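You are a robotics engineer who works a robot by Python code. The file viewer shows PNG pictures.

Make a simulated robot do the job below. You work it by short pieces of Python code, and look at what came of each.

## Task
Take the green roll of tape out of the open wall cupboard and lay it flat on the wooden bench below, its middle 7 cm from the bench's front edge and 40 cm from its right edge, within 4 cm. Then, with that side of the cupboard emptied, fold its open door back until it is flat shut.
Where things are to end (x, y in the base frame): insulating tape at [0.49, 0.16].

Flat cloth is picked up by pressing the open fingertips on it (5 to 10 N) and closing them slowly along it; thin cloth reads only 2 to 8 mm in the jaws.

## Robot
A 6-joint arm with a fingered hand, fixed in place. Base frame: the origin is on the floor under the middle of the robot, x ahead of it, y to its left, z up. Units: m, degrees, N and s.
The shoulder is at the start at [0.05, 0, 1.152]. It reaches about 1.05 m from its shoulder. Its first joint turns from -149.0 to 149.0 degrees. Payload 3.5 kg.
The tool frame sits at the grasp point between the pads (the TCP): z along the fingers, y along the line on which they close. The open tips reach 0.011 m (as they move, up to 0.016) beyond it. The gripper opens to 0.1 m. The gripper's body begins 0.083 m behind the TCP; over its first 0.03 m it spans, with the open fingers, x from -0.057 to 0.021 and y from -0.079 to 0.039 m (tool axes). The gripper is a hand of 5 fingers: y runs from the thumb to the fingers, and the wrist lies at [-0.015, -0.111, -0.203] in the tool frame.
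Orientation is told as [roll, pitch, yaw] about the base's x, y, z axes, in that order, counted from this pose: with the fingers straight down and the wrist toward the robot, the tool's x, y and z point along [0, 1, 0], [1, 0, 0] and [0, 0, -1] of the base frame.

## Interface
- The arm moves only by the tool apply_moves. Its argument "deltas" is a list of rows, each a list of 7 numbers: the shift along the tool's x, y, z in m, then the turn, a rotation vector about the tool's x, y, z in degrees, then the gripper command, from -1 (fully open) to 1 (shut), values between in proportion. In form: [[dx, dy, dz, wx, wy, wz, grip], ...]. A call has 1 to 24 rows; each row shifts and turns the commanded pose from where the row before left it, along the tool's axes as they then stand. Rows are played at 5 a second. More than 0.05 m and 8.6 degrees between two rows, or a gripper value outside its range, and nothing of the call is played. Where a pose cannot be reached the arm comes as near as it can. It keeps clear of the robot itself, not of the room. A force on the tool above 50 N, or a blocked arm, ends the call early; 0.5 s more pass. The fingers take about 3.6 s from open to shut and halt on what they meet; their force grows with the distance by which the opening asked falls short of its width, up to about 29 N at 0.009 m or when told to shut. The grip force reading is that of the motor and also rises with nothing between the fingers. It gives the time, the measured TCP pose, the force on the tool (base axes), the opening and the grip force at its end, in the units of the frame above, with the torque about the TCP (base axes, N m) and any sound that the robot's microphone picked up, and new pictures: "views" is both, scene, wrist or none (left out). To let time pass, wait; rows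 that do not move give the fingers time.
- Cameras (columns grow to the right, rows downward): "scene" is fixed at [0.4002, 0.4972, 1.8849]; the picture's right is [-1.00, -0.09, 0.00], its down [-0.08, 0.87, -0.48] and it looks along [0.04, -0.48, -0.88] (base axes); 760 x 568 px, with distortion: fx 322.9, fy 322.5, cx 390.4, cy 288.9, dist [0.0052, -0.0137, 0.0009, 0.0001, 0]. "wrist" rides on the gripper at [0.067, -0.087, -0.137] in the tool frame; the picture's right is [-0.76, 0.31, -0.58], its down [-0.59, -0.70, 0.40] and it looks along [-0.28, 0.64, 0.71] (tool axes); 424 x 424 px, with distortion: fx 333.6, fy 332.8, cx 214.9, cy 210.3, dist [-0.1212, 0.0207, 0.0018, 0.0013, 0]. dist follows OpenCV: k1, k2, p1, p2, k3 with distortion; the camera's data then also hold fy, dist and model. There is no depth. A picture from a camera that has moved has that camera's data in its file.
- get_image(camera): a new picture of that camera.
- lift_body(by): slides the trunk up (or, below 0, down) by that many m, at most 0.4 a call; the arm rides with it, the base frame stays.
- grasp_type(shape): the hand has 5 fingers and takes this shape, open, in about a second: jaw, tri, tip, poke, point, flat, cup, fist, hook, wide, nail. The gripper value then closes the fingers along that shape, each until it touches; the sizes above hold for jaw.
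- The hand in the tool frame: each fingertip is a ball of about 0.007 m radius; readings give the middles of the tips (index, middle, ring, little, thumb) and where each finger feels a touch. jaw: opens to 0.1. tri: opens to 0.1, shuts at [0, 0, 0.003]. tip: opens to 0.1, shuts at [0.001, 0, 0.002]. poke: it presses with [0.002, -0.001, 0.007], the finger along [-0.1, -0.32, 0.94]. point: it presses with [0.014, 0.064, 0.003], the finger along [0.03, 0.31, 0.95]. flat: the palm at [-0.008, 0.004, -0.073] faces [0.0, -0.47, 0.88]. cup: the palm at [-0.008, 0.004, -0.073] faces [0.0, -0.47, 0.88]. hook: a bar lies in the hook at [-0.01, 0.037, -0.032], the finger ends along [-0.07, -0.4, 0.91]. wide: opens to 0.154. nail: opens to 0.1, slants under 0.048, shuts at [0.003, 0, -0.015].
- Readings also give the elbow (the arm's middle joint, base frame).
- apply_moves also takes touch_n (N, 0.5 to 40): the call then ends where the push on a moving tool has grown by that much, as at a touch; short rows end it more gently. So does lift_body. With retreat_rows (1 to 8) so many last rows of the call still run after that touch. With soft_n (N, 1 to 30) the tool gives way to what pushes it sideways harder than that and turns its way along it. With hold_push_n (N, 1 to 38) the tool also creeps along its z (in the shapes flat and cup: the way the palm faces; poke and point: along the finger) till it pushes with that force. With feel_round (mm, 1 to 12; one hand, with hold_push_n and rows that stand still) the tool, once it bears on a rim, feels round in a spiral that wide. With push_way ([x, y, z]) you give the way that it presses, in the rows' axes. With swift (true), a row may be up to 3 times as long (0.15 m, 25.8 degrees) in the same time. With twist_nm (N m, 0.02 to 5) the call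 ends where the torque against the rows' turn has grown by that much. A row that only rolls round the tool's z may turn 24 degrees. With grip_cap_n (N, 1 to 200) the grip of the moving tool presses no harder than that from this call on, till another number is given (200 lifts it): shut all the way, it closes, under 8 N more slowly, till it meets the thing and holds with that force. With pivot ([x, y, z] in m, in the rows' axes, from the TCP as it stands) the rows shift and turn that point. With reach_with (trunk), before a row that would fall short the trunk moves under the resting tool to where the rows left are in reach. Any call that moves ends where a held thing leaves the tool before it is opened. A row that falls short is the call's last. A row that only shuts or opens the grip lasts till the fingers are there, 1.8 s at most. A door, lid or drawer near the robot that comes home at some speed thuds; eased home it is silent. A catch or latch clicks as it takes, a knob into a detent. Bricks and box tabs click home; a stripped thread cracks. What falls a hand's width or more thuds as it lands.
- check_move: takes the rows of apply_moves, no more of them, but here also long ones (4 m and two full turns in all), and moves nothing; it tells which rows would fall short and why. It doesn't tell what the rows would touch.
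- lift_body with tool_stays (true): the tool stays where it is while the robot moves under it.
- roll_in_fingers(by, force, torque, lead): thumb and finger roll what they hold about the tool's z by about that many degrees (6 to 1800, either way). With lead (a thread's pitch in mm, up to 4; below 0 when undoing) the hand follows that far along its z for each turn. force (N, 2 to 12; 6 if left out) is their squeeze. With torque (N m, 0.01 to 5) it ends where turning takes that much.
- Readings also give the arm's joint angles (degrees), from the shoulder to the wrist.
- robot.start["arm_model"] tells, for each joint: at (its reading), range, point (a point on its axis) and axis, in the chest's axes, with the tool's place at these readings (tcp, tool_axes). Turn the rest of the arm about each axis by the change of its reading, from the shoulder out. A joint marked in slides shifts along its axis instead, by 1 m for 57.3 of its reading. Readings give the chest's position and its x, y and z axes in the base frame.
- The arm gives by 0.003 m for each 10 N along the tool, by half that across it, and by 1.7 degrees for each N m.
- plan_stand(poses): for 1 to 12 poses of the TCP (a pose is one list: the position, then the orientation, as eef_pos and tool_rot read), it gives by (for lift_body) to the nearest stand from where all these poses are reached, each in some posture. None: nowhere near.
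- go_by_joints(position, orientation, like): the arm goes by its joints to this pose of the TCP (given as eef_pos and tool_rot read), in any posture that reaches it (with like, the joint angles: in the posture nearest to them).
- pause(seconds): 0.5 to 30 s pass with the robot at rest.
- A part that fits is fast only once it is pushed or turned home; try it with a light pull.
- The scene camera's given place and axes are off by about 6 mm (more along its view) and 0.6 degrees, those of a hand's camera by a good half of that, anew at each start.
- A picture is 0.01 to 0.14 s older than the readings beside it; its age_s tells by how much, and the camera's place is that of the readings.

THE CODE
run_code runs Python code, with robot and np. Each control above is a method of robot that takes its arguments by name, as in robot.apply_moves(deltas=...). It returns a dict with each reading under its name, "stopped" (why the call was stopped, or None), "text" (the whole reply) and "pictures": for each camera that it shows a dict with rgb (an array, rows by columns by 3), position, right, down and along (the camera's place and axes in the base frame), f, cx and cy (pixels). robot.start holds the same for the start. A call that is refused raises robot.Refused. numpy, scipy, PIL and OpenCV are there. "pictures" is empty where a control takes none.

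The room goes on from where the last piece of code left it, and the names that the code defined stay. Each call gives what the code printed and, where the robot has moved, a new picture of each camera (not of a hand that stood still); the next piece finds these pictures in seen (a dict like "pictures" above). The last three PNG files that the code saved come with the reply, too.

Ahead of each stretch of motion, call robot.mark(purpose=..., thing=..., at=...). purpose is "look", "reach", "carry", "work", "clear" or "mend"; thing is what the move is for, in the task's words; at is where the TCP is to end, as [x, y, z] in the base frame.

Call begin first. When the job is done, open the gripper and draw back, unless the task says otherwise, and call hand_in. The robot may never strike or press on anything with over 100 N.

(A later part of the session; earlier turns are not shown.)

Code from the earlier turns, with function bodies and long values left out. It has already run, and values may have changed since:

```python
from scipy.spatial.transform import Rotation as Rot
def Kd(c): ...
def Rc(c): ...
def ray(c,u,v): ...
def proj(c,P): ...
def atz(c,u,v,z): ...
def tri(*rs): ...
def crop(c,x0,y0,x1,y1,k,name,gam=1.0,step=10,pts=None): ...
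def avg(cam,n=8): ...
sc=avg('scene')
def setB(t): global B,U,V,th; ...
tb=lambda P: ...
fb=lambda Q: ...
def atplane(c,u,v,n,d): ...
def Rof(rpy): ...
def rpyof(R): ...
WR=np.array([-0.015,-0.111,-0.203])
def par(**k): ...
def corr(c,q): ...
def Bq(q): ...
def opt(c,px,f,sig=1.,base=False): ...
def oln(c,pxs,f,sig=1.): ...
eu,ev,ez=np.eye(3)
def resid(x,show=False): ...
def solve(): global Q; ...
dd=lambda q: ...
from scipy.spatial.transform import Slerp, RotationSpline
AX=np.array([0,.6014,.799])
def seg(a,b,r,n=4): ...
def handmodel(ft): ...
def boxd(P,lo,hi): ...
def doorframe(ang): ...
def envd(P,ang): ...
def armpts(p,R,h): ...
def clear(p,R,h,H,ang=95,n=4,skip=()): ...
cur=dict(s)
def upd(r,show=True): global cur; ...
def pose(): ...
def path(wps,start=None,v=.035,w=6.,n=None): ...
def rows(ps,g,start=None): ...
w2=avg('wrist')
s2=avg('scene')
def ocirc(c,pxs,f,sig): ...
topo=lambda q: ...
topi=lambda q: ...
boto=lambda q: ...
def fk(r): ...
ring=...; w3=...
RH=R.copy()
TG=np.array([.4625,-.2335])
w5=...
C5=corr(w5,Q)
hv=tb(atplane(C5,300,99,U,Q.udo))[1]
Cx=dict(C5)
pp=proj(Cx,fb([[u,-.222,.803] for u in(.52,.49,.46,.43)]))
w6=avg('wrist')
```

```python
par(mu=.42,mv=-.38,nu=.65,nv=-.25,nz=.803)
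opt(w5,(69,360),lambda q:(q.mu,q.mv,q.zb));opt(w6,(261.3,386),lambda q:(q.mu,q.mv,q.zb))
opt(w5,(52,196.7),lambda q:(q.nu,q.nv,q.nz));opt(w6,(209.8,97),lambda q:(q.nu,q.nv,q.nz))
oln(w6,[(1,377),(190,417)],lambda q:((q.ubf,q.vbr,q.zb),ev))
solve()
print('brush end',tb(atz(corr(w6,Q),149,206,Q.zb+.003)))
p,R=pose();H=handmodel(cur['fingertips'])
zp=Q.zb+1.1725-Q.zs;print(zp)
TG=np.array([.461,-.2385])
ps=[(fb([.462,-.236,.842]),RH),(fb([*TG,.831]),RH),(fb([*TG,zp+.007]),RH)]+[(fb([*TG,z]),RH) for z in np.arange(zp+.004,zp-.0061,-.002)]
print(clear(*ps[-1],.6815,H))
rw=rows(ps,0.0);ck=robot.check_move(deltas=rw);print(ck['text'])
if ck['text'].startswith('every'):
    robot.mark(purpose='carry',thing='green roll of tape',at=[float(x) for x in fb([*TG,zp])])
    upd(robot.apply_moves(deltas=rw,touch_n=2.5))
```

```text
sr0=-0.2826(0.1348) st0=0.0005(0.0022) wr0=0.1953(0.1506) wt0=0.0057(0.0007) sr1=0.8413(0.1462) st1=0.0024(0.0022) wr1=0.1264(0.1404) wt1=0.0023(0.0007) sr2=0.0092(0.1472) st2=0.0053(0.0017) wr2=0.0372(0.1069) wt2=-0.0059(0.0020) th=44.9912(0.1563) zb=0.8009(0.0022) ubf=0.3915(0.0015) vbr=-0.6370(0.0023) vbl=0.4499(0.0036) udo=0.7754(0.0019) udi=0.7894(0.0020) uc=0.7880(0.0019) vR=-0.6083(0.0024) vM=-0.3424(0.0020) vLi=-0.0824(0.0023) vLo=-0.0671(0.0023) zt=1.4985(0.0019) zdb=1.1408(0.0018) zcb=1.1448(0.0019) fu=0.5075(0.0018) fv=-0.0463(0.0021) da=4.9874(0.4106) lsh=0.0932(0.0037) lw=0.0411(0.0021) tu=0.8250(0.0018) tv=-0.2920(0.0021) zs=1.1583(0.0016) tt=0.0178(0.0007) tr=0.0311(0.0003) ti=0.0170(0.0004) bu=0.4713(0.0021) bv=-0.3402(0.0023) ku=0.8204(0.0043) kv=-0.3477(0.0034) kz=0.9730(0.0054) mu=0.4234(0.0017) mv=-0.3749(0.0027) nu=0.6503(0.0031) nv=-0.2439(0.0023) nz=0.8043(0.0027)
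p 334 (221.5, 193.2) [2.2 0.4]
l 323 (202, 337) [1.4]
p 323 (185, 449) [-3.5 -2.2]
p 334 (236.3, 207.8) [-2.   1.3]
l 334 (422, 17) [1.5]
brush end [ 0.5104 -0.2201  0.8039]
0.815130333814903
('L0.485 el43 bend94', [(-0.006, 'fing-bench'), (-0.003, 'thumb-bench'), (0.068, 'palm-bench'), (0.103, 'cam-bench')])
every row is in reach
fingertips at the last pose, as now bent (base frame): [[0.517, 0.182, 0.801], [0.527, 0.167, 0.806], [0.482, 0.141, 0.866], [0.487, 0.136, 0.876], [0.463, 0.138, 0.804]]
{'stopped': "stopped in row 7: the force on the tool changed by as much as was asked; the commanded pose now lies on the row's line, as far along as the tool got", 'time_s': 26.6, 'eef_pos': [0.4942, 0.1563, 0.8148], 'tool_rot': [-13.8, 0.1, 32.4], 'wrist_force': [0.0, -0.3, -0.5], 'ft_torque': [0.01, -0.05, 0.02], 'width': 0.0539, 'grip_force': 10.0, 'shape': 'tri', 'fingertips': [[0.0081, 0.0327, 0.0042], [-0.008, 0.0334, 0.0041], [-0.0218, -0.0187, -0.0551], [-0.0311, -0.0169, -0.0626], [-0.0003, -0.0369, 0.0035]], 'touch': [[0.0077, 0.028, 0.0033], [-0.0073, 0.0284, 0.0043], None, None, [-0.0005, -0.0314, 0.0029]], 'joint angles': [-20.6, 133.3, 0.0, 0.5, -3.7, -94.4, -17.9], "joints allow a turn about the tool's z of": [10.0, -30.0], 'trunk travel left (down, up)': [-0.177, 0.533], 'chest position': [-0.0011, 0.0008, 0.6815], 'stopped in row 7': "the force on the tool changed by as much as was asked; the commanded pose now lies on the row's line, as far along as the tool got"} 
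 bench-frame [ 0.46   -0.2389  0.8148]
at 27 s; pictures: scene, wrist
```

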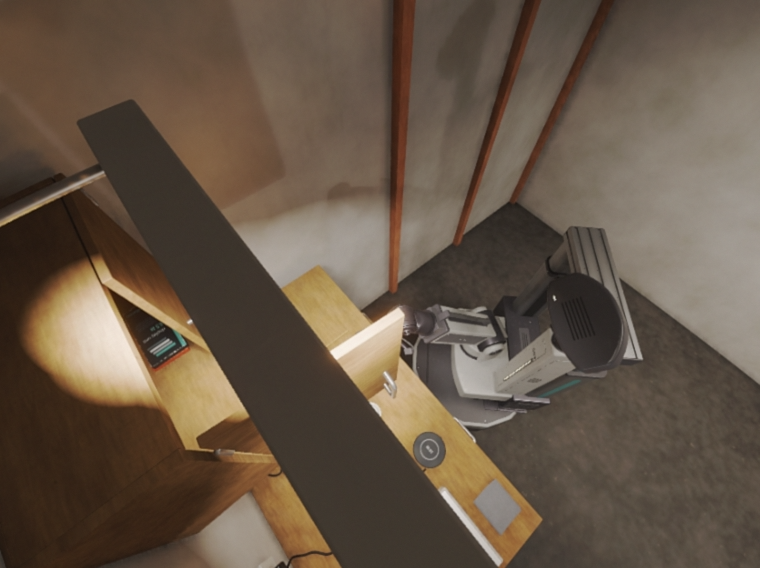

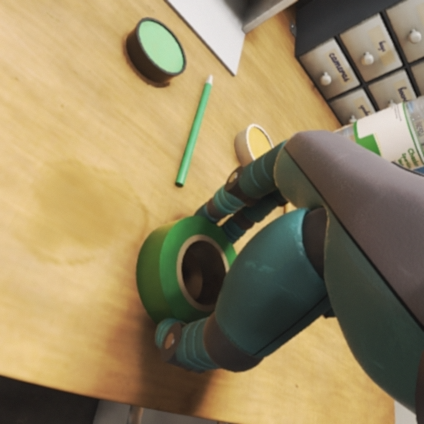

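```python
C=corr(sc,Q)
print([tb(atz(C,*px,Q.zt)) for px in[(196,437.5),(199.5,447.5),(398,307),(404,314.5)]],tb(atz(C,217,451.3,Q.zt-.035)))
crop(sc,350,380,560,568,5,'a.png',.8,10)
HINGE=np.array([.774,-.0705])
FT=np.array([[0.0088,0.0551,0],[-0.008,0.0564,0.0039],[-0.0232,-0.017,-0.0403],[-0.0325,-0.0146,-0.0484],[-0.0005,-0.0577,0.0031]])
H=handmodel(FT)
H['curl']=np.array(seg((-.028,.03,-.072),(-.027,.028,-.024),.011)+seg((-.027,.028,-.024),FT[2]+[0,0,.008],.009)+seg((-.047,.027,-.078),(-.042,.022,-.036),.011)+seg((-.042,.022,-.036),FT[3]+[0,0,.005],.009))
H['fing']=H['fing'][:16]
Rb=Rof([0,-53.03,0])
def Rh(al,be,ro): return (Rot.from_euler('z',al+Q.th,degrees=True)*Rot.from_euler('y',-be,degrees=True)*Rot.from_euler('x',ro,degrees=True)).as_matrix()@Rb
print(tb(Rh(0,0,0)@AX),tb(Rh(0,0,90)[:,0]))
def pushpose(ang,R,r,z,gap=0.):
    e,n=doorframe(ang);t=tb(FT[:2]@R.T);m=t.mean(0)
    P=np.array([*HINGE,z])+e*r-m;P=P+n*(.007+gap-((P+t-[*HINGE,0])@n).min())
    return fb(P),R
for al in(-40,-50,-60):
  for be in(10,25):
    for ro in(0,20,40):
        print(al,be,ro,clear(*pushpose(95,Rh(al,be,ro),.165,1.18),.6815,H,95,n=4,skip=('fing-door',)))
```

```text
[array([ 0.7724, -0.0811,  1.4985]), array([ 0.7737, -0.0697,  1.4985]), array([ 0.5064, -0.0594,  1.4985]), array([ 0.5075, -0.0464,  1.4985])] [ 0.7729 -0.0659  1.4635]
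[ 1. -0. -0.] [0. 0. 1.]
-40 10 0 ('L0.596 el48 bend64', [(-0.016, 'curl-handle'), (-0.016, 'palm-handle'), (-0.01, 'fing-handle'), (-0.003, 'curl-door')])
-40 10 20 ('L0.595 el47 bend64', [(-0.017, 'fing-handle'), (-0.015, 'curl-handle'), (-0.013, 'palm-handle'), (-0.001, 'curl-door')])
-40 10 40 ('L0.596 el47 bend64', [(-0.017, 'fing-handle'), (-0.016, 'palm-handle'), (-0.013, 'curl-handle'), (0.004, 'curl-door')])
-40 25 0 ('L0.557 el43 bend51', [(-0.016, 'palm-handle'), (-0.014, 'curl-handle'), (-0.009, 'fing-handle'), (-0.005, 'curl-door')])
-40 25 20 ('L0.558 el42 bend51', [(-0.018, 'fing-handle'), (-0.015, 'palm-handle'), (-0.011, 'curl-handle'), (-0.005, 'curl-door')])
-40 25 40 ('L0.560 el41 bend51', [(-0.018, 'fing-handle'), (-0.015, 'palm-handle'), (0.0, 'curl-handle'), (0.0, 'palm-door')])
-50 10 0 ('L0.623 el45 bend72', [(-0.017, 'curl-handle'), (-0.008, 'palm-handle'), (0.001, 'fing-handle'), (0.008, 'curl-door')])
-50 10 20 ('L0.623 el45 bend72', [(-0.013, 'curl-handle'), (-0.011, 'palm-handle'), (-0.008, 'fing-handle'), (0.009, 'curl-door')])
-50 10 40 ('L0.625 el44 bend72', [(-0.016, 'palm-handle'), (-0.015, 'fing-handle'), (-0.013, 'curl-handle'), (0.013, 'curl-door')])
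-50 25 0 ('L0.584 el40 bend61', [(-0.012, 'curl-handle'), (-0.009, 'palm-handle'), (0.002, 'fing-handle'), (0.005, 'curl-door')])
-50 25 20 ('L0.585 el40 bend61', [(-0.012, 'palm-handle'), (-0.011, 'curl-handle'), (-0.007, 'fing-handle'), (0.003, 'curl-door')])
-50 25 40 ('L0.588 el39 bend61', [(-0.015, 'fing-handle'), (-0.011, 'palm-handle'), (0.0, 'curl-handle'), (0.008, 'curl-door')])
-60 10 0 ('L0.655 el43 bend80', [(-0.018, 'curl-handle'), (-0.005, 'palm-handle'), (0.013, 'fing-handle'), (0.016, 'curl-door')])
-60 10 20 ('L0.655 el42 bend80', [(-0.012, 'curl-handle'), (-0.009, 'palm-handle'), (0.004, 'fing-handle'), (0.017, 'curl-door')])
-60 10 40 ('L0.657 el42 bend80', [(-0.012, 'palm-handle'), (-0.009, 'curl-handle'), (-0.004, 'fing-handle'), (0.019, 'curl-door')])
-60 25 0 ('L0.614 el38 bend70', [(-0.013, 'curl-handle'), (-0.005, 'palm-handle'), (0.012, 'curl-door'), (0.013, 'fing-handle')])
-60 25 20 ('L0.616 el37 bend70', [(-0.01, 'palm-handle'), (-0.007, 'curl-handle'), (0.004, 'fing-handle'), (0.012, 'curl-door')])
-60 25 40 ('L0.619 el37 bend70', [(-0.004, 'fing-handle'), (-0.003, 'palm-handle'), (0.0, 'curl-handle'), (0.013, 'curl-door')])
at 27 s; pictures: a.png
```

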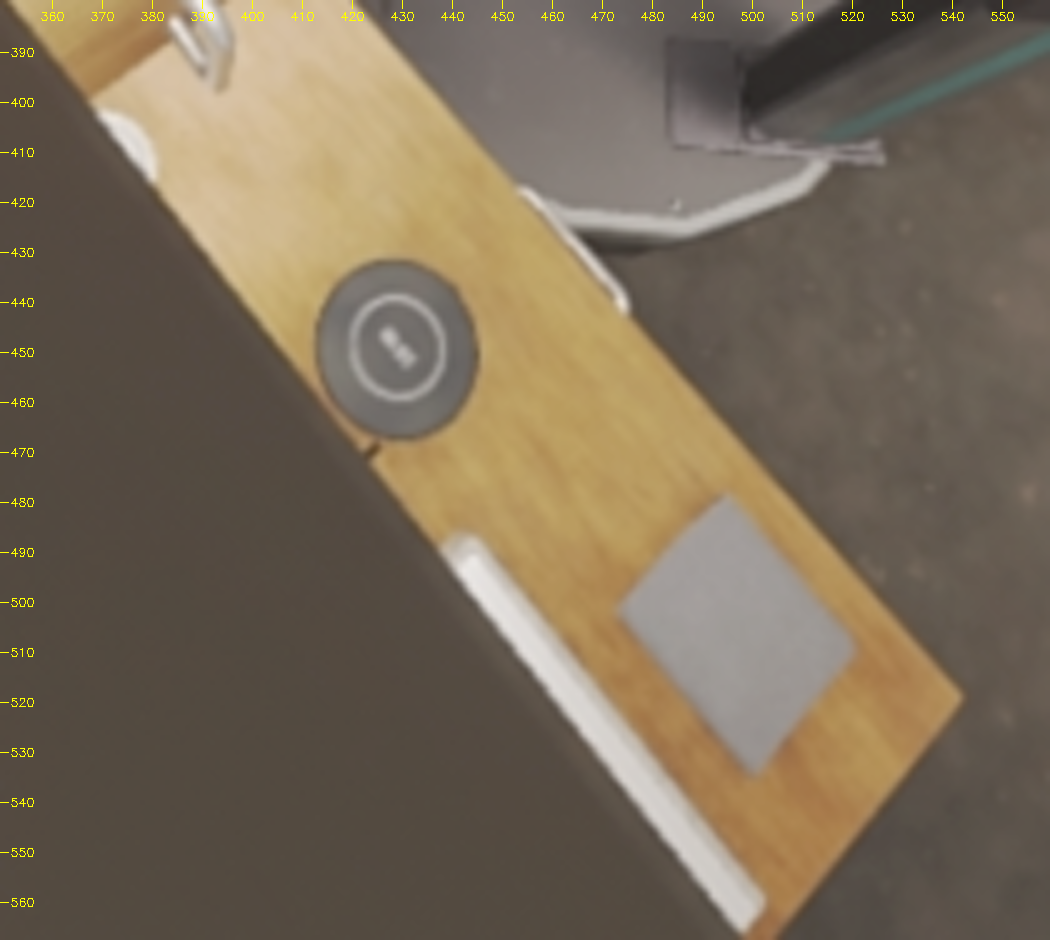

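```python
_envd=envd
def envd(P,ang):
    d=_envd(P,ang);e,n=doorframe(ang);D=P-[*HINGE,0];Pd=np.stack([D@e,D@n,P[:,2]],1)
    d['handle']=boxd(Pd,(.229,0,1.174),(.242,.037,1.287));d['rhandle']=boxd(P,(Q.udo-.037,-.381,1.174),(Q.udo,-.369,1.287))
    d['bottle']=boxd(P,(.61,-.43,.8),(.69,-.35,1.02));d['uv']=boxd(P,(.73,-.26,.8),(.95,-.08,.93));d['left']=boxd(P,(.53,.19,.8),(.9,.45,1.02));d['low']=boxd(P,(.55,-.3,.8),(.9,.2,.87))
    return d
for ro in(0,-25,-45,-65):
  for be in(10,20):
    for ang,al in((95,-48),(60,-40),(30,-27),(0,-12)):
        print(ro,be,ang,clear(*pushpose(ang,Rh(al,be,ro),.205,1.345),.90,H,ang,n=3,skip=('fing-door',)),clear(*pushpose(ang,Rh(al,be,ro),.205,1.345),.90,H,ang,n=1)[1])
```

```text
0 10 95 ('L0.555 el45 bend72', [(0.003, 'thumb-handle'), (0.006, 'curl-door'), (0.018, 'curl-handle')]) [(-0.001, 'fing-door')]
0 10 60 ('L0.524 el48 bend53', [(0.015, 'thumb-handle'), (0.018, 'curl-handle'), (0.025, 'curl-door')]) [(-0.001, 'fing-door')]
0 10 30 ('L0.562 el44 bend35', [(0.023, 'thumb-handle'), (0.024, 'curl-handle'), (0.033, 'curl-door')]) [(-0.001, 'fing-door')]
0 10 0 ('L0.648 el37 bend29', [(0.028, 'curl-handle'), (0.031, 'thumb-handle'), (0.037, 'curl-door')]) [(-0.001, 'fing-door')]
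0 20 95 ('L0.528 el41 bend64', [(-0.008, 'thumb-handle'), (0.004, 'curl-door'), (0.01, 'curl-handle')]) [(-0.008, 'thumb-handle')]
0 20 60 ('L0.499 el44 bend43', [(0.005, 'thumb-handle'), (0.007, 'curl-handle'), (0.022, 'curl-door')]) [(-0.001, 'fing-door')]
0 20 30 ('L0.543 el39 bend22', [(0.013, 'curl-handle'), (0.014, 'thumb-handle'), (0.03, 'curl-door')]) [(-0.001, 'fing-door')]
0 20 0 ('L0.633 el33 bend16', [(0.017, 'curl-handle'), (0.022, 'thumb-handle'), (0.031, 'thumb-door')]) [(-0.001, 'fing-door')]
-25 10 95 ('L0.558 el45 bend72', [(0.008, 'curl-door'), (0.012, 'thumb-door'), (0.02, 'thumb-handle')]) [(-0.001, 'fing-door')]
-25 10 60 ('L0.527 el49 bend53', [(0.012, 'thumb-handle'), (0.026, 'curl-door'), (0.029, 'curl-handle')]) [(-0.001, 'fing-door')]
-25 10 30 ('L0.567 el44 bend36', [(0.014, 'thumb-handle'), (0.033, 'curl-handle'), (0.034, 'curl-door')]) [(-0.001, 'fing-door')]
-25 10 0 ('L0.652 el38 bend29', [(0.021, 'thumb-handle'), (0.038, 'curl-handle'), (0.039, 'curl-door')]) [(-0.001, 'fing-door')]
-25 20 95 ('L0.530 el42 bend64', [(0.0, 'thumb-door'), (0.007, 'curl-door'), (0.008, 'thumb-handle')]) [(-0.001, 'fing-door')]
-25 20 60 ('L0.501 el45 bend43', [(0.004, 'thumb-handle'), (0.017, 'curl-handle'), (0.022, 'thumb-door')]) [(-0.001, 'fing-door')]
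-25 20 30 ('L0.546 el40 bend22', [(-0.002, 'thumb-handle'), (0.021, 'curl-handle'), (0.033, 'curl-door')]) [(-0.002, 'thumb-handle')]
-25 20 0 ('L0.635 el34 bend17', [(0.005, 'thumb-handle'), (0.028, 'curl-handle'), (0.039, 'curl-door')]) [(-0.001, 'fing-door')]
-45 10 95 ('L0.562 el46 bend72', [(0.011, 'curl-door'), (0.013, 'thumb-door'), (0.034, 'thumb-handle')]) [(-0.001, 'fing-door')]
-45 10 60 ('L0.532 el49 bend54', [(0.028, 'curl-door'), (0.031, 'thumb-handle'), (0.035, 'thumb-door')]) [(-0.001, 'fing-door')]
-45 10 30 ('L0.571 el45 bend36', [(0.031, 'thumb-handle'), (0.035, 'curl-door'), (0.044, 'curl-handle')]) [(-0.001, 'fing-door')]
-45 10 0 ('L0.654 el38 bend30', [(0.033, 'thumb-handle'), (0.04, 'curl-door'), (0.049, 'curl-handle')]) [(-0.001, 'fing-door')]
-45 20 95 ('L0.533 el42 bend65', [(0.003, 'thumb-door'), (0.011, 'curl-door'), (0.026, 'thumb-handle')]) [(-0.001, 'fing-door')]
-45 20 60 ('L0.505 el45 bend43', [(0.02, 'thumb-door'), (0.02, 'thumb-handle'), (0.028, 'curl-door')]) [(-0.001, 'fing-door')]
-45 20 30 ('L0.549 el41 bend23', [(0.021, 'thumb-handle'), (0.032, 'curl-handle'), (0.035, 'curl-door')]) [(-0.001, 'fing-door')]
-45 20 0 ('L0.636 el34 bend17', [(0.023, 'thumb-handle'), (0.039, 'thumb-rhandle'), (0.04, 'curl-handle')]) [(-0.001, 'fing-door')]
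-65 10 95 ('L0.567 el46 bend72', [(0.014, 'curl-door'), (0.027, 'thumb-door'), (0.045, 'thumb-handle')]) [(-0.001, 'fing-door')]
-65 10 60 ('L0.537 el50 bend54', [(0.03, 'curl-door'), (0.04, 'thumb-handle'), (0.042, 'thumb-door')]) [(-0.001, 'fing-door')]
-65 10 30 ('L0.575 el45 bend37', [(0.037, 'curl-door'), (0.044, 'thumb-handle'), (0.05, 'fing-handle')]) [(-0.001, 'fing-door')]
-65 10 0 ('L0.657 el38 bend30', [(0.04, 'curl-door'), (0.046, 'thumb-rhandle'), (0.049, 'thumb-handle')]) [(-0.001, 'fing-door')]
-65 20 95 ('L0.537 el43 bend65', [(0.015, 'curl-door'), (0.02, 'thumb-door'), (0.037, 'thumb-handle')]) [(-0.001, 'fing-door')]
-65 20 60 ('L0.510 el46 bend44', [(0.029, 'thumb-handle'), (0.031, 'curl-door'), (0.033, 'thumb-door')]) [(-0.001, 'fing-door')]
-65 20 30 ('L0.552 el41 bend24', [(0.033, 'thumb-handle'), (0.038, 'curl-door'), (0.046, 'curl-handle')]) [(-0.001, 'fing-door')]
-65 20 0 ('L0.637 el35 bend18', [(0.037, 'thumb-rhandle'), (0.041, 'thumb-handle'), (0.043, 'curl-door')]) [(-0.001, 'fing-door')]
at 27 s; pictures: none, as the robot has not moved
```

```python
RP,ZP,BY=.205,1.345,.27
al=lambda ang:np.interp(ang,[0,30,60,95],[-14,-30,-43,-51])
Rp=lambda ang:Rh(al(ang),8,-50)
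pre=pushpose(95,Rp(95),RP+.008,ZP,gap=.06);low=(pre[0]-[0,0,BY],pre[1])
for dz in np.linspace(0,BY,10): print(round(dz,2),clear(low[0]+[0,0,dz],low[1],.6815+dz,H,95,n=2))
p,R=pose();Sb=tb([.0493,-.0015,0])
wa=tb(p+R@WR)-Sb+[0,0,.04];wb=tb(low[0]+low[1]@WR)-Sb
pol=lambda w:np.array([np.hypot(*w[:2]),np.arctan2(w[1],w[0]),w[2]])
sl=Slerp([0,1],Rot.from_matrix([R,low[1]]))
wps=[(p+[0,0,.018],R),(p+[0,0,.034],R)]
for f in(.15,.4,.7,1):
    q=pol(wa)*(1-f)+pol(wb)*f;Rr=sl(f).as_matrix();wps.append((fb(Sb+[q[0]*np.cos(q[1]),q[0]*np.sin(q[1]),q[2]])-Rr@WR,Rr))
ps=path(wps,v=.028,w=6.5)
for p_,R_ in ps: print(tb(p_),clear(p_,R_,.6815,H,n=3))
rw=[[0,0,0,0,0,0,-.5]]+rows(ps,np.interp(range(len(ps)),[0,1,6],[-.5,-.55,-1]))
ck=robot.check_move(deltas=rw);print(len(rw),ck['text'])
for a_ in range(95,-6,-10): print(a_,tb(pushpose(a_,Rp(a_),RP,ZP)[0]),clear(*pushpose(a_,Rp(a_),RP,ZP),.6815+BY,H,a_,n=2,skip=('fing-door',)))
```

```text
0.0 ('L0.565 el40 bend82', [(0.043, 'cam-left'), (0.063, 'palm-left')])
0.03 ('L0.565 el40 bend82', [(0.043, 'cam-left'), (0.063, 'fing-handle')])
0.06 ('L0.565 el40 bend82', [(0.038, 'fing-handle'), (0.045, 'cam-left')])
0.09 ('L0.565 el40 bend82', [(0.025, 'fing-handle'), (0.039, 'curl-handle')])
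0.12 ('L0.565 el40 bend82', [(0.025, 'fing-handle'), (0.039, 'curl-handle')])
0.15 ('L0.565 el40 bend82', [(0.025, 'fing-handle'), (0.039, 'curl-handle')])
0.18 ('L0.565 el40 bend82', [(0.025, 'fing-handle'), (0.039, 'curl-handle')])
0.21 ('L0.565 el40 bend82', [(0.025, 'fing-handle'), (0.04, 'curl-handle')])
0.24 ('L0.565 el40 bend82', [(0.039, 'fing-handle'), (0.052, 'curl-handle')])
0.27 ('L0.565 el40 bend82', [(0.059, 'fing-door'), (0.06, 'fing-handle')])
[ 0.4602 -0.2388  0.8237] ('L0.495 el44 bend95', [(0.012, 'thumb-bench'), (0.013, 'fing-bench'), (0.018, 'fing-low')])
[ 0.4595 -0.2391  0.8422] ('L0.508 el45 bend97', [(0.02, 'fing-low'), (0.031, 'fing-bench'), (0.031, 'thumb-bench')])
[ 0.4713 -0.2347  0.8614] ('L0.520 el46 bend96', [(0.014, 'fing-low'), (0.048, 'thumb-bench'), (0.05, 'curl-low')])
[ 0.4982 -0.2231  0.8704] ('L0.523 el45 bend91', [(-0.006, 'fing-low'), (0.036, 'curl-low'), (0.053, 'thumb-bench')])
[ 0.5213 -0.2085  0.8809] ('L0.527 el44 bend87', [(0.008, 'fing-low'), (0.038, 'curl-low'), (0.06, 'thumb-bench')])
[ 0.5374 -0.1919  0.8948] ('L0.531 el44 bend84', [(0.024, 'fing-low'), (0.053, 'curl-low'), (0.057, 'thumb-low')])
[ 0.5483 -0.1733  0.9105] ('L0.535 el44 bend82', [(0.042, 'fing-low'), (0.052, 'thumb-low'), (0.068, 'wrist-door')])
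[ 0.5561 -0.1529  0.9264] ('L0.539 el43 bend81', [(0.051, 'thumb-low'), (0.061, 'fing-low'), (0.071, 'wrist-door')])
[ 0.5609 -0.1312  0.9422] ('L0.543 el43 bend80', [(0.056, 'thumb-low'), (0.079, 'fing-low'), (0.081, 'wrist-door')])
[ 0.5627 -0.1087  0.9577] ('L0.547 el42 bend80', [(0.065, 'thumb-low'), (0.077, 'palm-door'), (0.082, 'curl-door')])
[ 0.5615 -0.0861  0.9727] ('L0.550 el42 bend79', [(0.065, 'palm-door'), (0.068, 'curl-door'), (0.077, 'thumb-low')])
[ 0.5574 -0.0638  0.9874] ('L0.553 el41 bend80', [(0.061, 'curl-door'), (0.061, 'palm-door'), (0.068, 'cam-left')])
[ 0.5508 -0.0419  1.0016] ('L0.556 el41 bend80', [(0.055, 'cam-left'), (0.065, 'curl-door'), (0.067, 'palm-door')])
[ 0.5424 -0.0202  1.0155] ('L0.558 el41 bend81', [(0.048, 'cam-left'), (0.069, 'curl-door'), (0.072, 'wrist-left')])
[0.5328 0.0012 1.0292] ('L0.561 el40 bend81', [(0.043, 'cam-left'), (0.067, 'wrist-left'), (0.071, 'palm-left')])
[0.526  0.0155 1.0383] ('L0.564 el40 bend82', [(0.042, 'cam-left'), (0.065, 'palm-left'), (0.066, 'wrist-left')])
[0.5226 0.0226 1.0428] ('L0.565 el40 bend82', [(0.043, 'cam-left'), (0.063, 'palm-left'), (0.067, 'wrist-left')])
18 every row is in reach
fingertips at the last pose, as now bent (base frame): [[0.378, 0.408, 1.057], [0.374, 0.397, 1.07], [0.295, 0.393, 1.065], [0.288, 0.393, 1.075], [0.334, 0.365, 1.022]]
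95 [ 0.5253 -0.0378  1.3128] ('L0.543 el42 bend76', [(0.013, 'curl-door'), (0.02, 'thumb-door')])
85 [ 0.5232 -0.0759  1.3128] ('L0.523 el44 bend71', [(0.019, 'curl-door'), (0.024, 'thumb-door')])
75 [ 0.5276 -0.1138  1.3128] ('L0.511 el45 bend65', [(0.024, 'curl-door'), (0.031, 'thumb-door')])
65 [ 0.5384 -0.1505  1.3128] ('L0.507 el46 bend59', [(0.028, 'curl-door'), (0.035, 'thumb-handle')])
55 [ 0.5553 -0.1854  1.3128] ('L0.509 el45 bend53', [(0.031, 'curl-door'), (0.037, 'thumb-handle')])
45 [ 0.578  -0.2177  1.3128] ('L0.517 el44 bend46', [(0.034, 'curl-door'), (0.036, 'thumb-handle')])
35 [ 0.6056 -0.2455  1.3128] ('L0.533 el43 bend40', [(0.036, 'curl-door'), (0.037, 'thumb-handle')])
25 [ 0.6374 -0.2685  1.3128] ('L0.555 el41 bend34', [(0.037, 'curl-door'), (0.037, 'thumb-handle')])
15 [ 0.6726 -0.2861  1.3128] ('L0.582 el38 bend31', [(0.037, 'thumb-handle'), (0.038, 'curl-door')])
5 [ 0.7098 -0.2973  1.3128] ('L0.612 el36 bend29', [(0.038, 'thumb-handle'), (0.039, 'curl-door')])
-5 [ 0.7459 -0.3004  1.3128] ('L0.640 el34 bend27', [(0.04, 'thumb-rhandle'), (0.042, 'curl-door')])
at 27 s; pictures: scene, wrist
```

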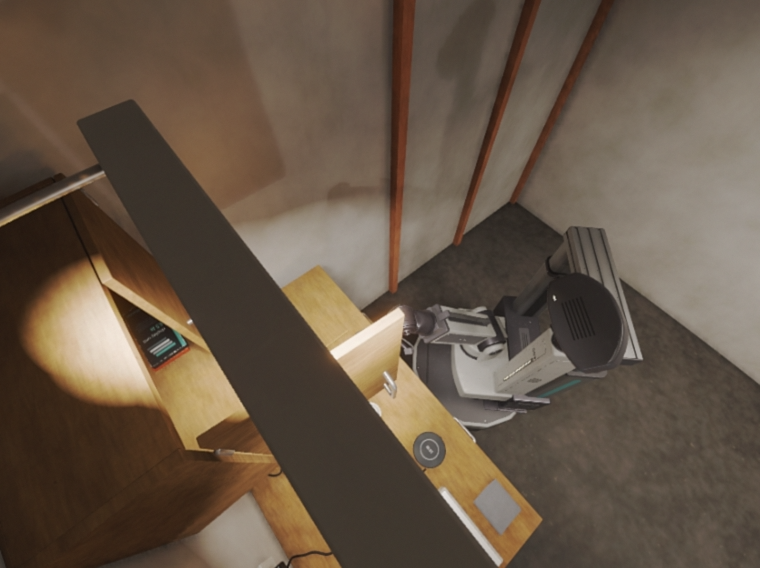

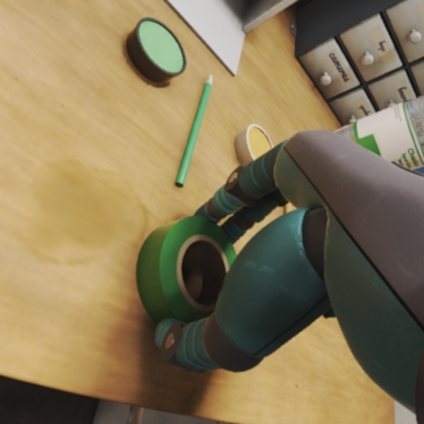

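```python
robot.mark(purpose='clear',thing='green roll of tape',at=[float(x) for x in p])
upd(robot.apply_moves(deltas=rw[:1]))
w7=avg('wrist',3);r7=cur
if cur['width']>.068 and not any(cur.get('touch') or []):
    robot.mark(purpose='reach',thing='open door of the wall cupboard',at=[float(x) for x in pre[0]])
    upd(robot.apply_moves(deltas=rw[1:]))
    w8=avg('wrist');s8=avg('scene');r8=cur
    p,R=pose();T=p+np.array(cur['fingertips'])@R.T;print(tb(T))
    crop(s8,330,330,560,540,5,'a.png',.8,10,proj(corr(s8,Q),T))
crop(w7,90,150,330,390,4,'b.png',0.8,10,proj(corr(w7,Q),np.r_[ring(.459,-.239,.801,.031),ring(.459,-.239,.819,.031)]))
```

```text
{'stopped': None, 'time_s': 28.3, 'eef_pos': [0.4942, 0.1563, 0.8146], 'tool_rot': [-13.8, 0.1, 32.4], 'wrist_force': [0.2, -0.1, -0.3], 'mean force': [-0.01, 0.09, 0.07], 'ft_torque': [0.01, -0.01, 0.02], 'width': 0.0749, 'grip_force': 0.0, 'shape': 'tri', 'fingertips': [[0.009, 0.0441, 0.0025], [-0.0097, 0.0438, 0.0042], [-0.0239, -0.0167, -0.0436], [-0.0334, -0.0178, -0.0497], [0.0001, -0.0451, 0.0036]], 'joint angles': [-20.6, 133.3, 0.0, 0.5, -3.7, -94.4, -17.9], "joints allow a turn about the tool's z of": [10.0, -30.0], 'trunk travel left (down, up)': [-0.177, 0.533], 'chest position': [-0.0011, 0.0008, 0.6815]} 
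 bench-frame [ 0.46   -0.2389  0.8146]
{'stopped': None, 'time_s': 32.2, 'eef_pos': [0.3533, 0.3864, 1.0456], 'tool_rot': [-70.4, -36.7, 43.1], 'wrist_force': [0.1, 0.5, 0.4], 'ft_torque': [0.01, -0.02, 0.03], 'width': 0.1001, 'grip_force': 0.1, 'shape': 'tri', 'fingertips': [[0.0095, 0.0563, 0.0002], [-0.0093, 0.0572, 0.0035], [-0.0244, -0.0159, -0.0408], [-0.0332, -0.0154, -0.0486], [0.0004, -0.0586, 0.0029]], 'joint angles': [-79.8, 130.1, 0.0, 4.9, -93.9, -81.9, 0.8], "joints allow a turn about the tool's z of": [80.0, -50.0], 'trunk travel left (down, up)': [-0.177, 0.533], 'chest position': [-0.0015, 0.0012, 0.6815]} 
 bench-frame [0.523  0.0235 1.0456]
[[0.5736 0.0248 1.072 ]
 [0.5641 0.0157 1.0859]
 [0.4894 0.0549 1.0655]
 [0.4834 0.0595 1.0745]
 [0.4768 0.0224 1.0095]]
at 32 s; pictures: scene, wrist, a.png, b.png
```

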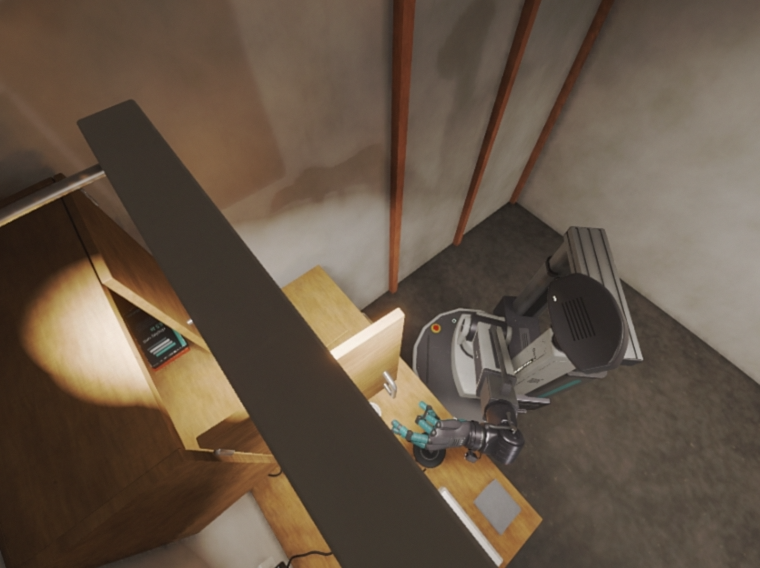

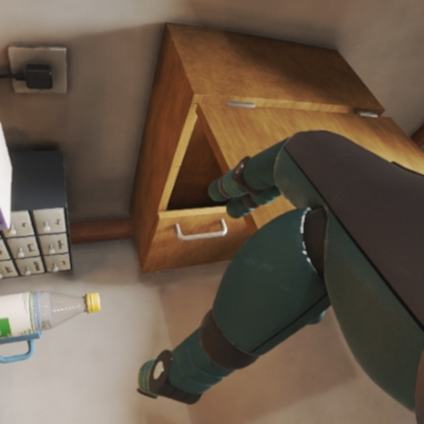

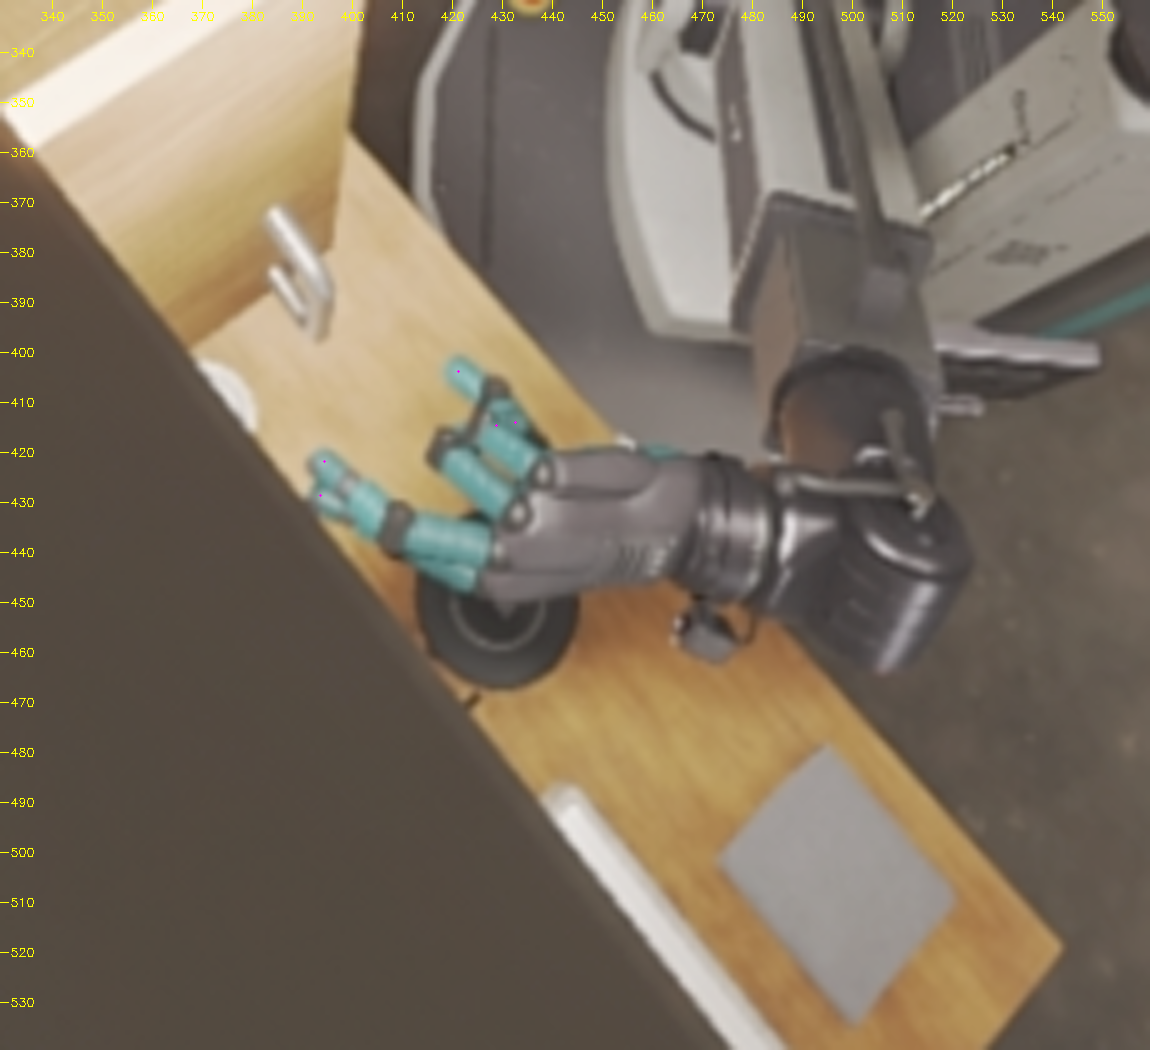

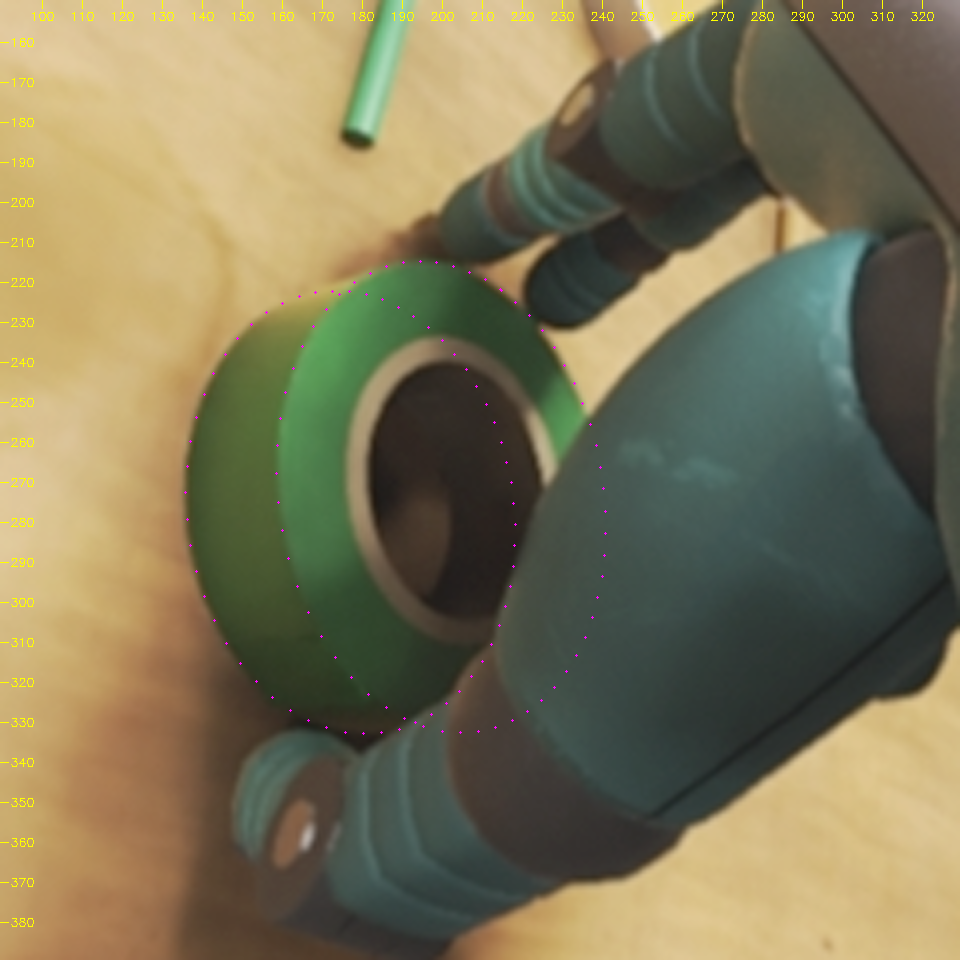

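```python
print('hinge',tb(tri(ray(corr(w8,Q),368,114),ray(corr(sc,Q),225,451.7))[0]))
upd(robot.lift_body(by=BY))
w9=avg('wrist',3);s9=avg('scene',3)
p,R=pose();c0=pushpose(95,Rp(95),RP,ZP)
ps=[(p+(c0[0]-p)*f,c0[1]) for f in(.2,.5,.78,.95)]
angs=[92.8,90,86,81,75.5,69.5,63.5,57.5,51.5,45.5,39.5,34,29,24.5,20.5,17,14,11.5,9.5,8.3]
ps+=[pushpose(a_,Rp(a_),RP,ZP) for a_ in angs]
rw=rows(ps,-1);ck=robot.check_move(deltas=rw);print(len(rw),ck['text'])
if ck['text'].startswith('every') and cur['stopped'] is None:
    robot.mark(purpose='work',thing='open door of the wall cupboard',at=[float(x) for x in pushpose(0,Rp(0),RP,ZP)[0]])
    upd(robot.apply_moves(deltas=rw))
    w10=avg('wrist');s10=avg('scene');r10=cur
    p,R=pose();T=p+np.array(cur['fingertips'])@R.T;print(tb(T))
    crop(s10,60,240,300,480,5,'a.png',.8,10,proj(corr(s10,Q),T))
```

```text
hinge [ 0.7748 -0.0664  1.4385]
{'stopped': None, 'time_s': 36.3, 'eef_pos': [0.3539, 0.3861, 1.3159], 'tool_rot': [-70.4, -36.7, 43.0], 'wrist_force': [0.7, -0.2, 0.3], 'ft_torque': [0.0, 0.01, 0.01], 'width': 0.1001, 'grip_force': 0.1, 'shape': 'tri', 'fingertips': [[0.0095, 0.0563, 0.0002], [-0.0093, 0.0572, 0.0035], [-0.0244, -0.0159, -0.0408], [-0.0332, -0.0154, -0.0486], [0.0004, -0.0586, 0.0029]], 'joint angles': [-79.7, 130.0, 0.0, 4.9, -93.8, -81.8, 0.8], 'trunk travel left (down, up)': [-0.447, 0.263], 'chest position': [-0.0022, 0.0016, 0.9523]} 
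 bench-frame [0.5233 0.0228 1.3159]
24 every row is in reach
fingertips at the last pose, as now bent (base frame): [[0.71, 0.337, 1.338], [0.718, 0.326, 1.351], [0.663, 0.261, 1.332], [0.658, 0.255, 1.341], [0.693, 0.242, 1.276]]
{'stopped': None, 'time_s': 41.6, 'eef_pos': [0.7022, 0.2877, 1.31], 'tool_rot': [-70.1, -36.2, 76.1], 'wrist_force': [0.3, -0.7, 0.8], 'ft_torque': [-0.02, -0.02, -0.01], 'width': 0.1001, 'grip_force': 0.0, 'shape': 'tri', 'fingertips': [[0.0095, 0.0563, 0.0002], [-0.0093, 0.0572, 0.0035], [-0.0244, -0.0159, -0.0408], [-0.0332, -0.0154, -0.0486], [0.0004, -0.0586, 0.0029]], 'joint angles': [-24.1, 126.9, 0.0, 7.0, 5.6, -29.1, -54.5], "joints allow a turn about the tool's z of": [10.0, -150.0], 'trunk travel left (down, up)': [-0.447, 0.263], 'chest position': [-0.001, 0.0007, 0.9514]} 
 bench-frame [ 0.7   -0.293  1.31 ]
[[ 0.7419 -0.2642  1.336 ]
 [ 0.739  -0.277   1.3499]
 [ 0.6549 -0.2851  1.3303]
 [ 0.6474 -0.2845  1.3394]
 [ 0.6616 -0.3192  1.2743]]
at 42 s; pictures: scene, wrist, a.png
```

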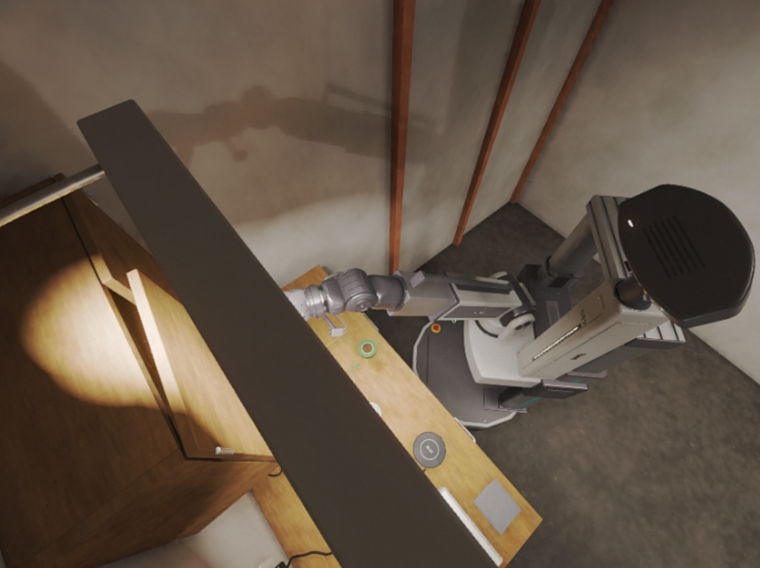

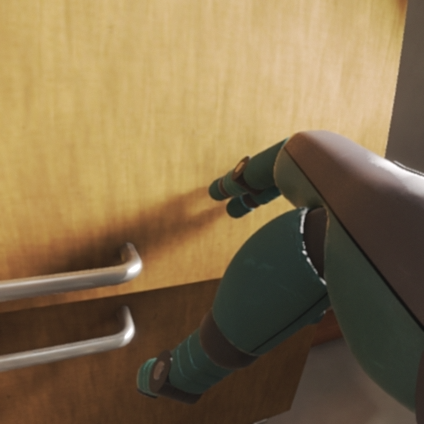

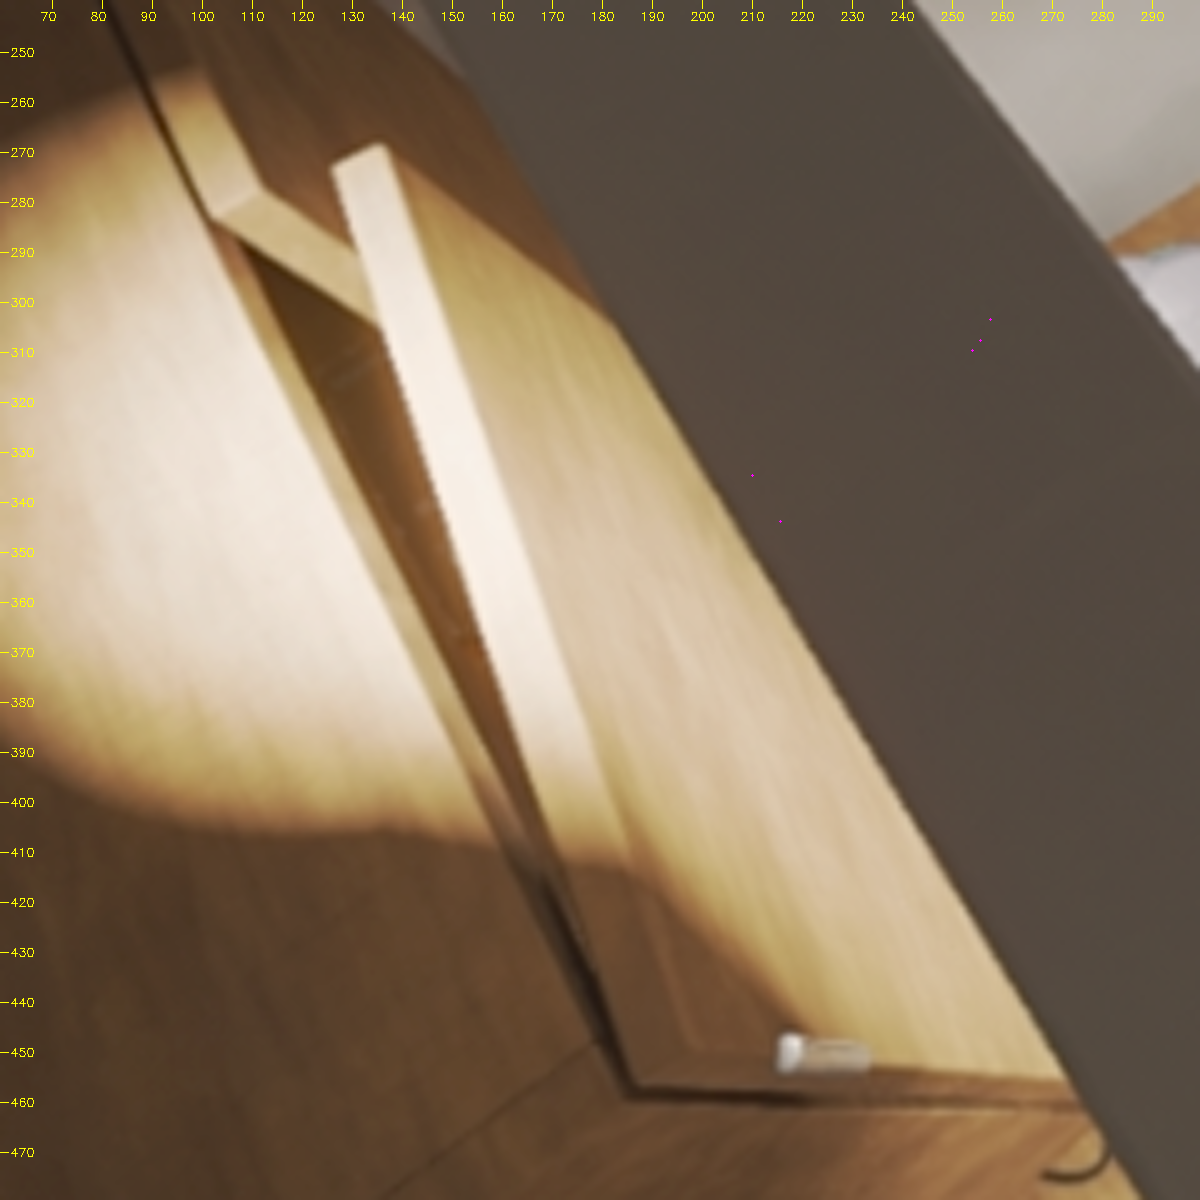

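```python
p,R=pose()
ds=[.004,.009,.014,.018,.021,.0235,.0255,.027,.0285,.03,.0315,.033]
ps=[(p+fb([d,-d*.06,0]),R) for d in ds]
upd(robot.apply_moves(deltas=rows(ps,-1),touch_n=5))
w11=avg('wrist');s11=avg('scene');r11=cur
p,R=pose();T=p+np.array(cur['fingertips'])@R.T;print(tb(T))
crop(s11,60,240,300,480,5,'a.png',.8,10)
```

```text
{'stopped': "stopped in row 10: the force on the tool changed by as much as was asked; the commanded pose now lies on the row's line, as far along as the tool got", 'time_s': 44.1, 'eef_pos': [0.7197, 0.3046, 1.3115], 'tool_rot': [-70.2, -36.3, 76.5], 'wrist_force': [-3.2, -1.9, -0.1], 'ft_torque': [0.03, -0.07, 0.12], 'width': 0.1, 'grip_force': 0.0, 'shape': 'tri', 'fingertips': [[0.0087, 0.0548, -0.0002], [-0.0093, 0.0572, 0.0035], [-0.0244, -0.0159, -0.0408], [-0.0332, -0.0154, -0.0486], [0.0004, -0.0586, 0.0029]], 'touch': [[0.0138, 0.0617, 0.0045], None, None, None, None], 'joint angles': [-24.9, 125.5, 0.0, 8.0, 4.7, -27.5, -53.7], "joints allow a turn about the tool's z of": [10.0, -150.0], 'trunk travel left (down, up)': [-0.447, 0.263], 'chest position': [-0.0012, 0.0005, 0.9514], 'stopped in row 10': "the force on the tool changed by as much as was asked; the commanded pose now lies on the row's line, as far along as the tool got"} 
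 bench-frame [ 0.7243 -0.2934  1.3115]
[[ 0.7644 -0.2651  1.3374]
 [ 0.7632 -0.2771  1.3515]
 [ 0.6791 -0.2858  1.3317]
 [ 0.6717 -0.2853  1.3408]
 [ 0.6861 -0.3199  1.2757]]
at 44 s; pictures: scene, wrist, a.png
```

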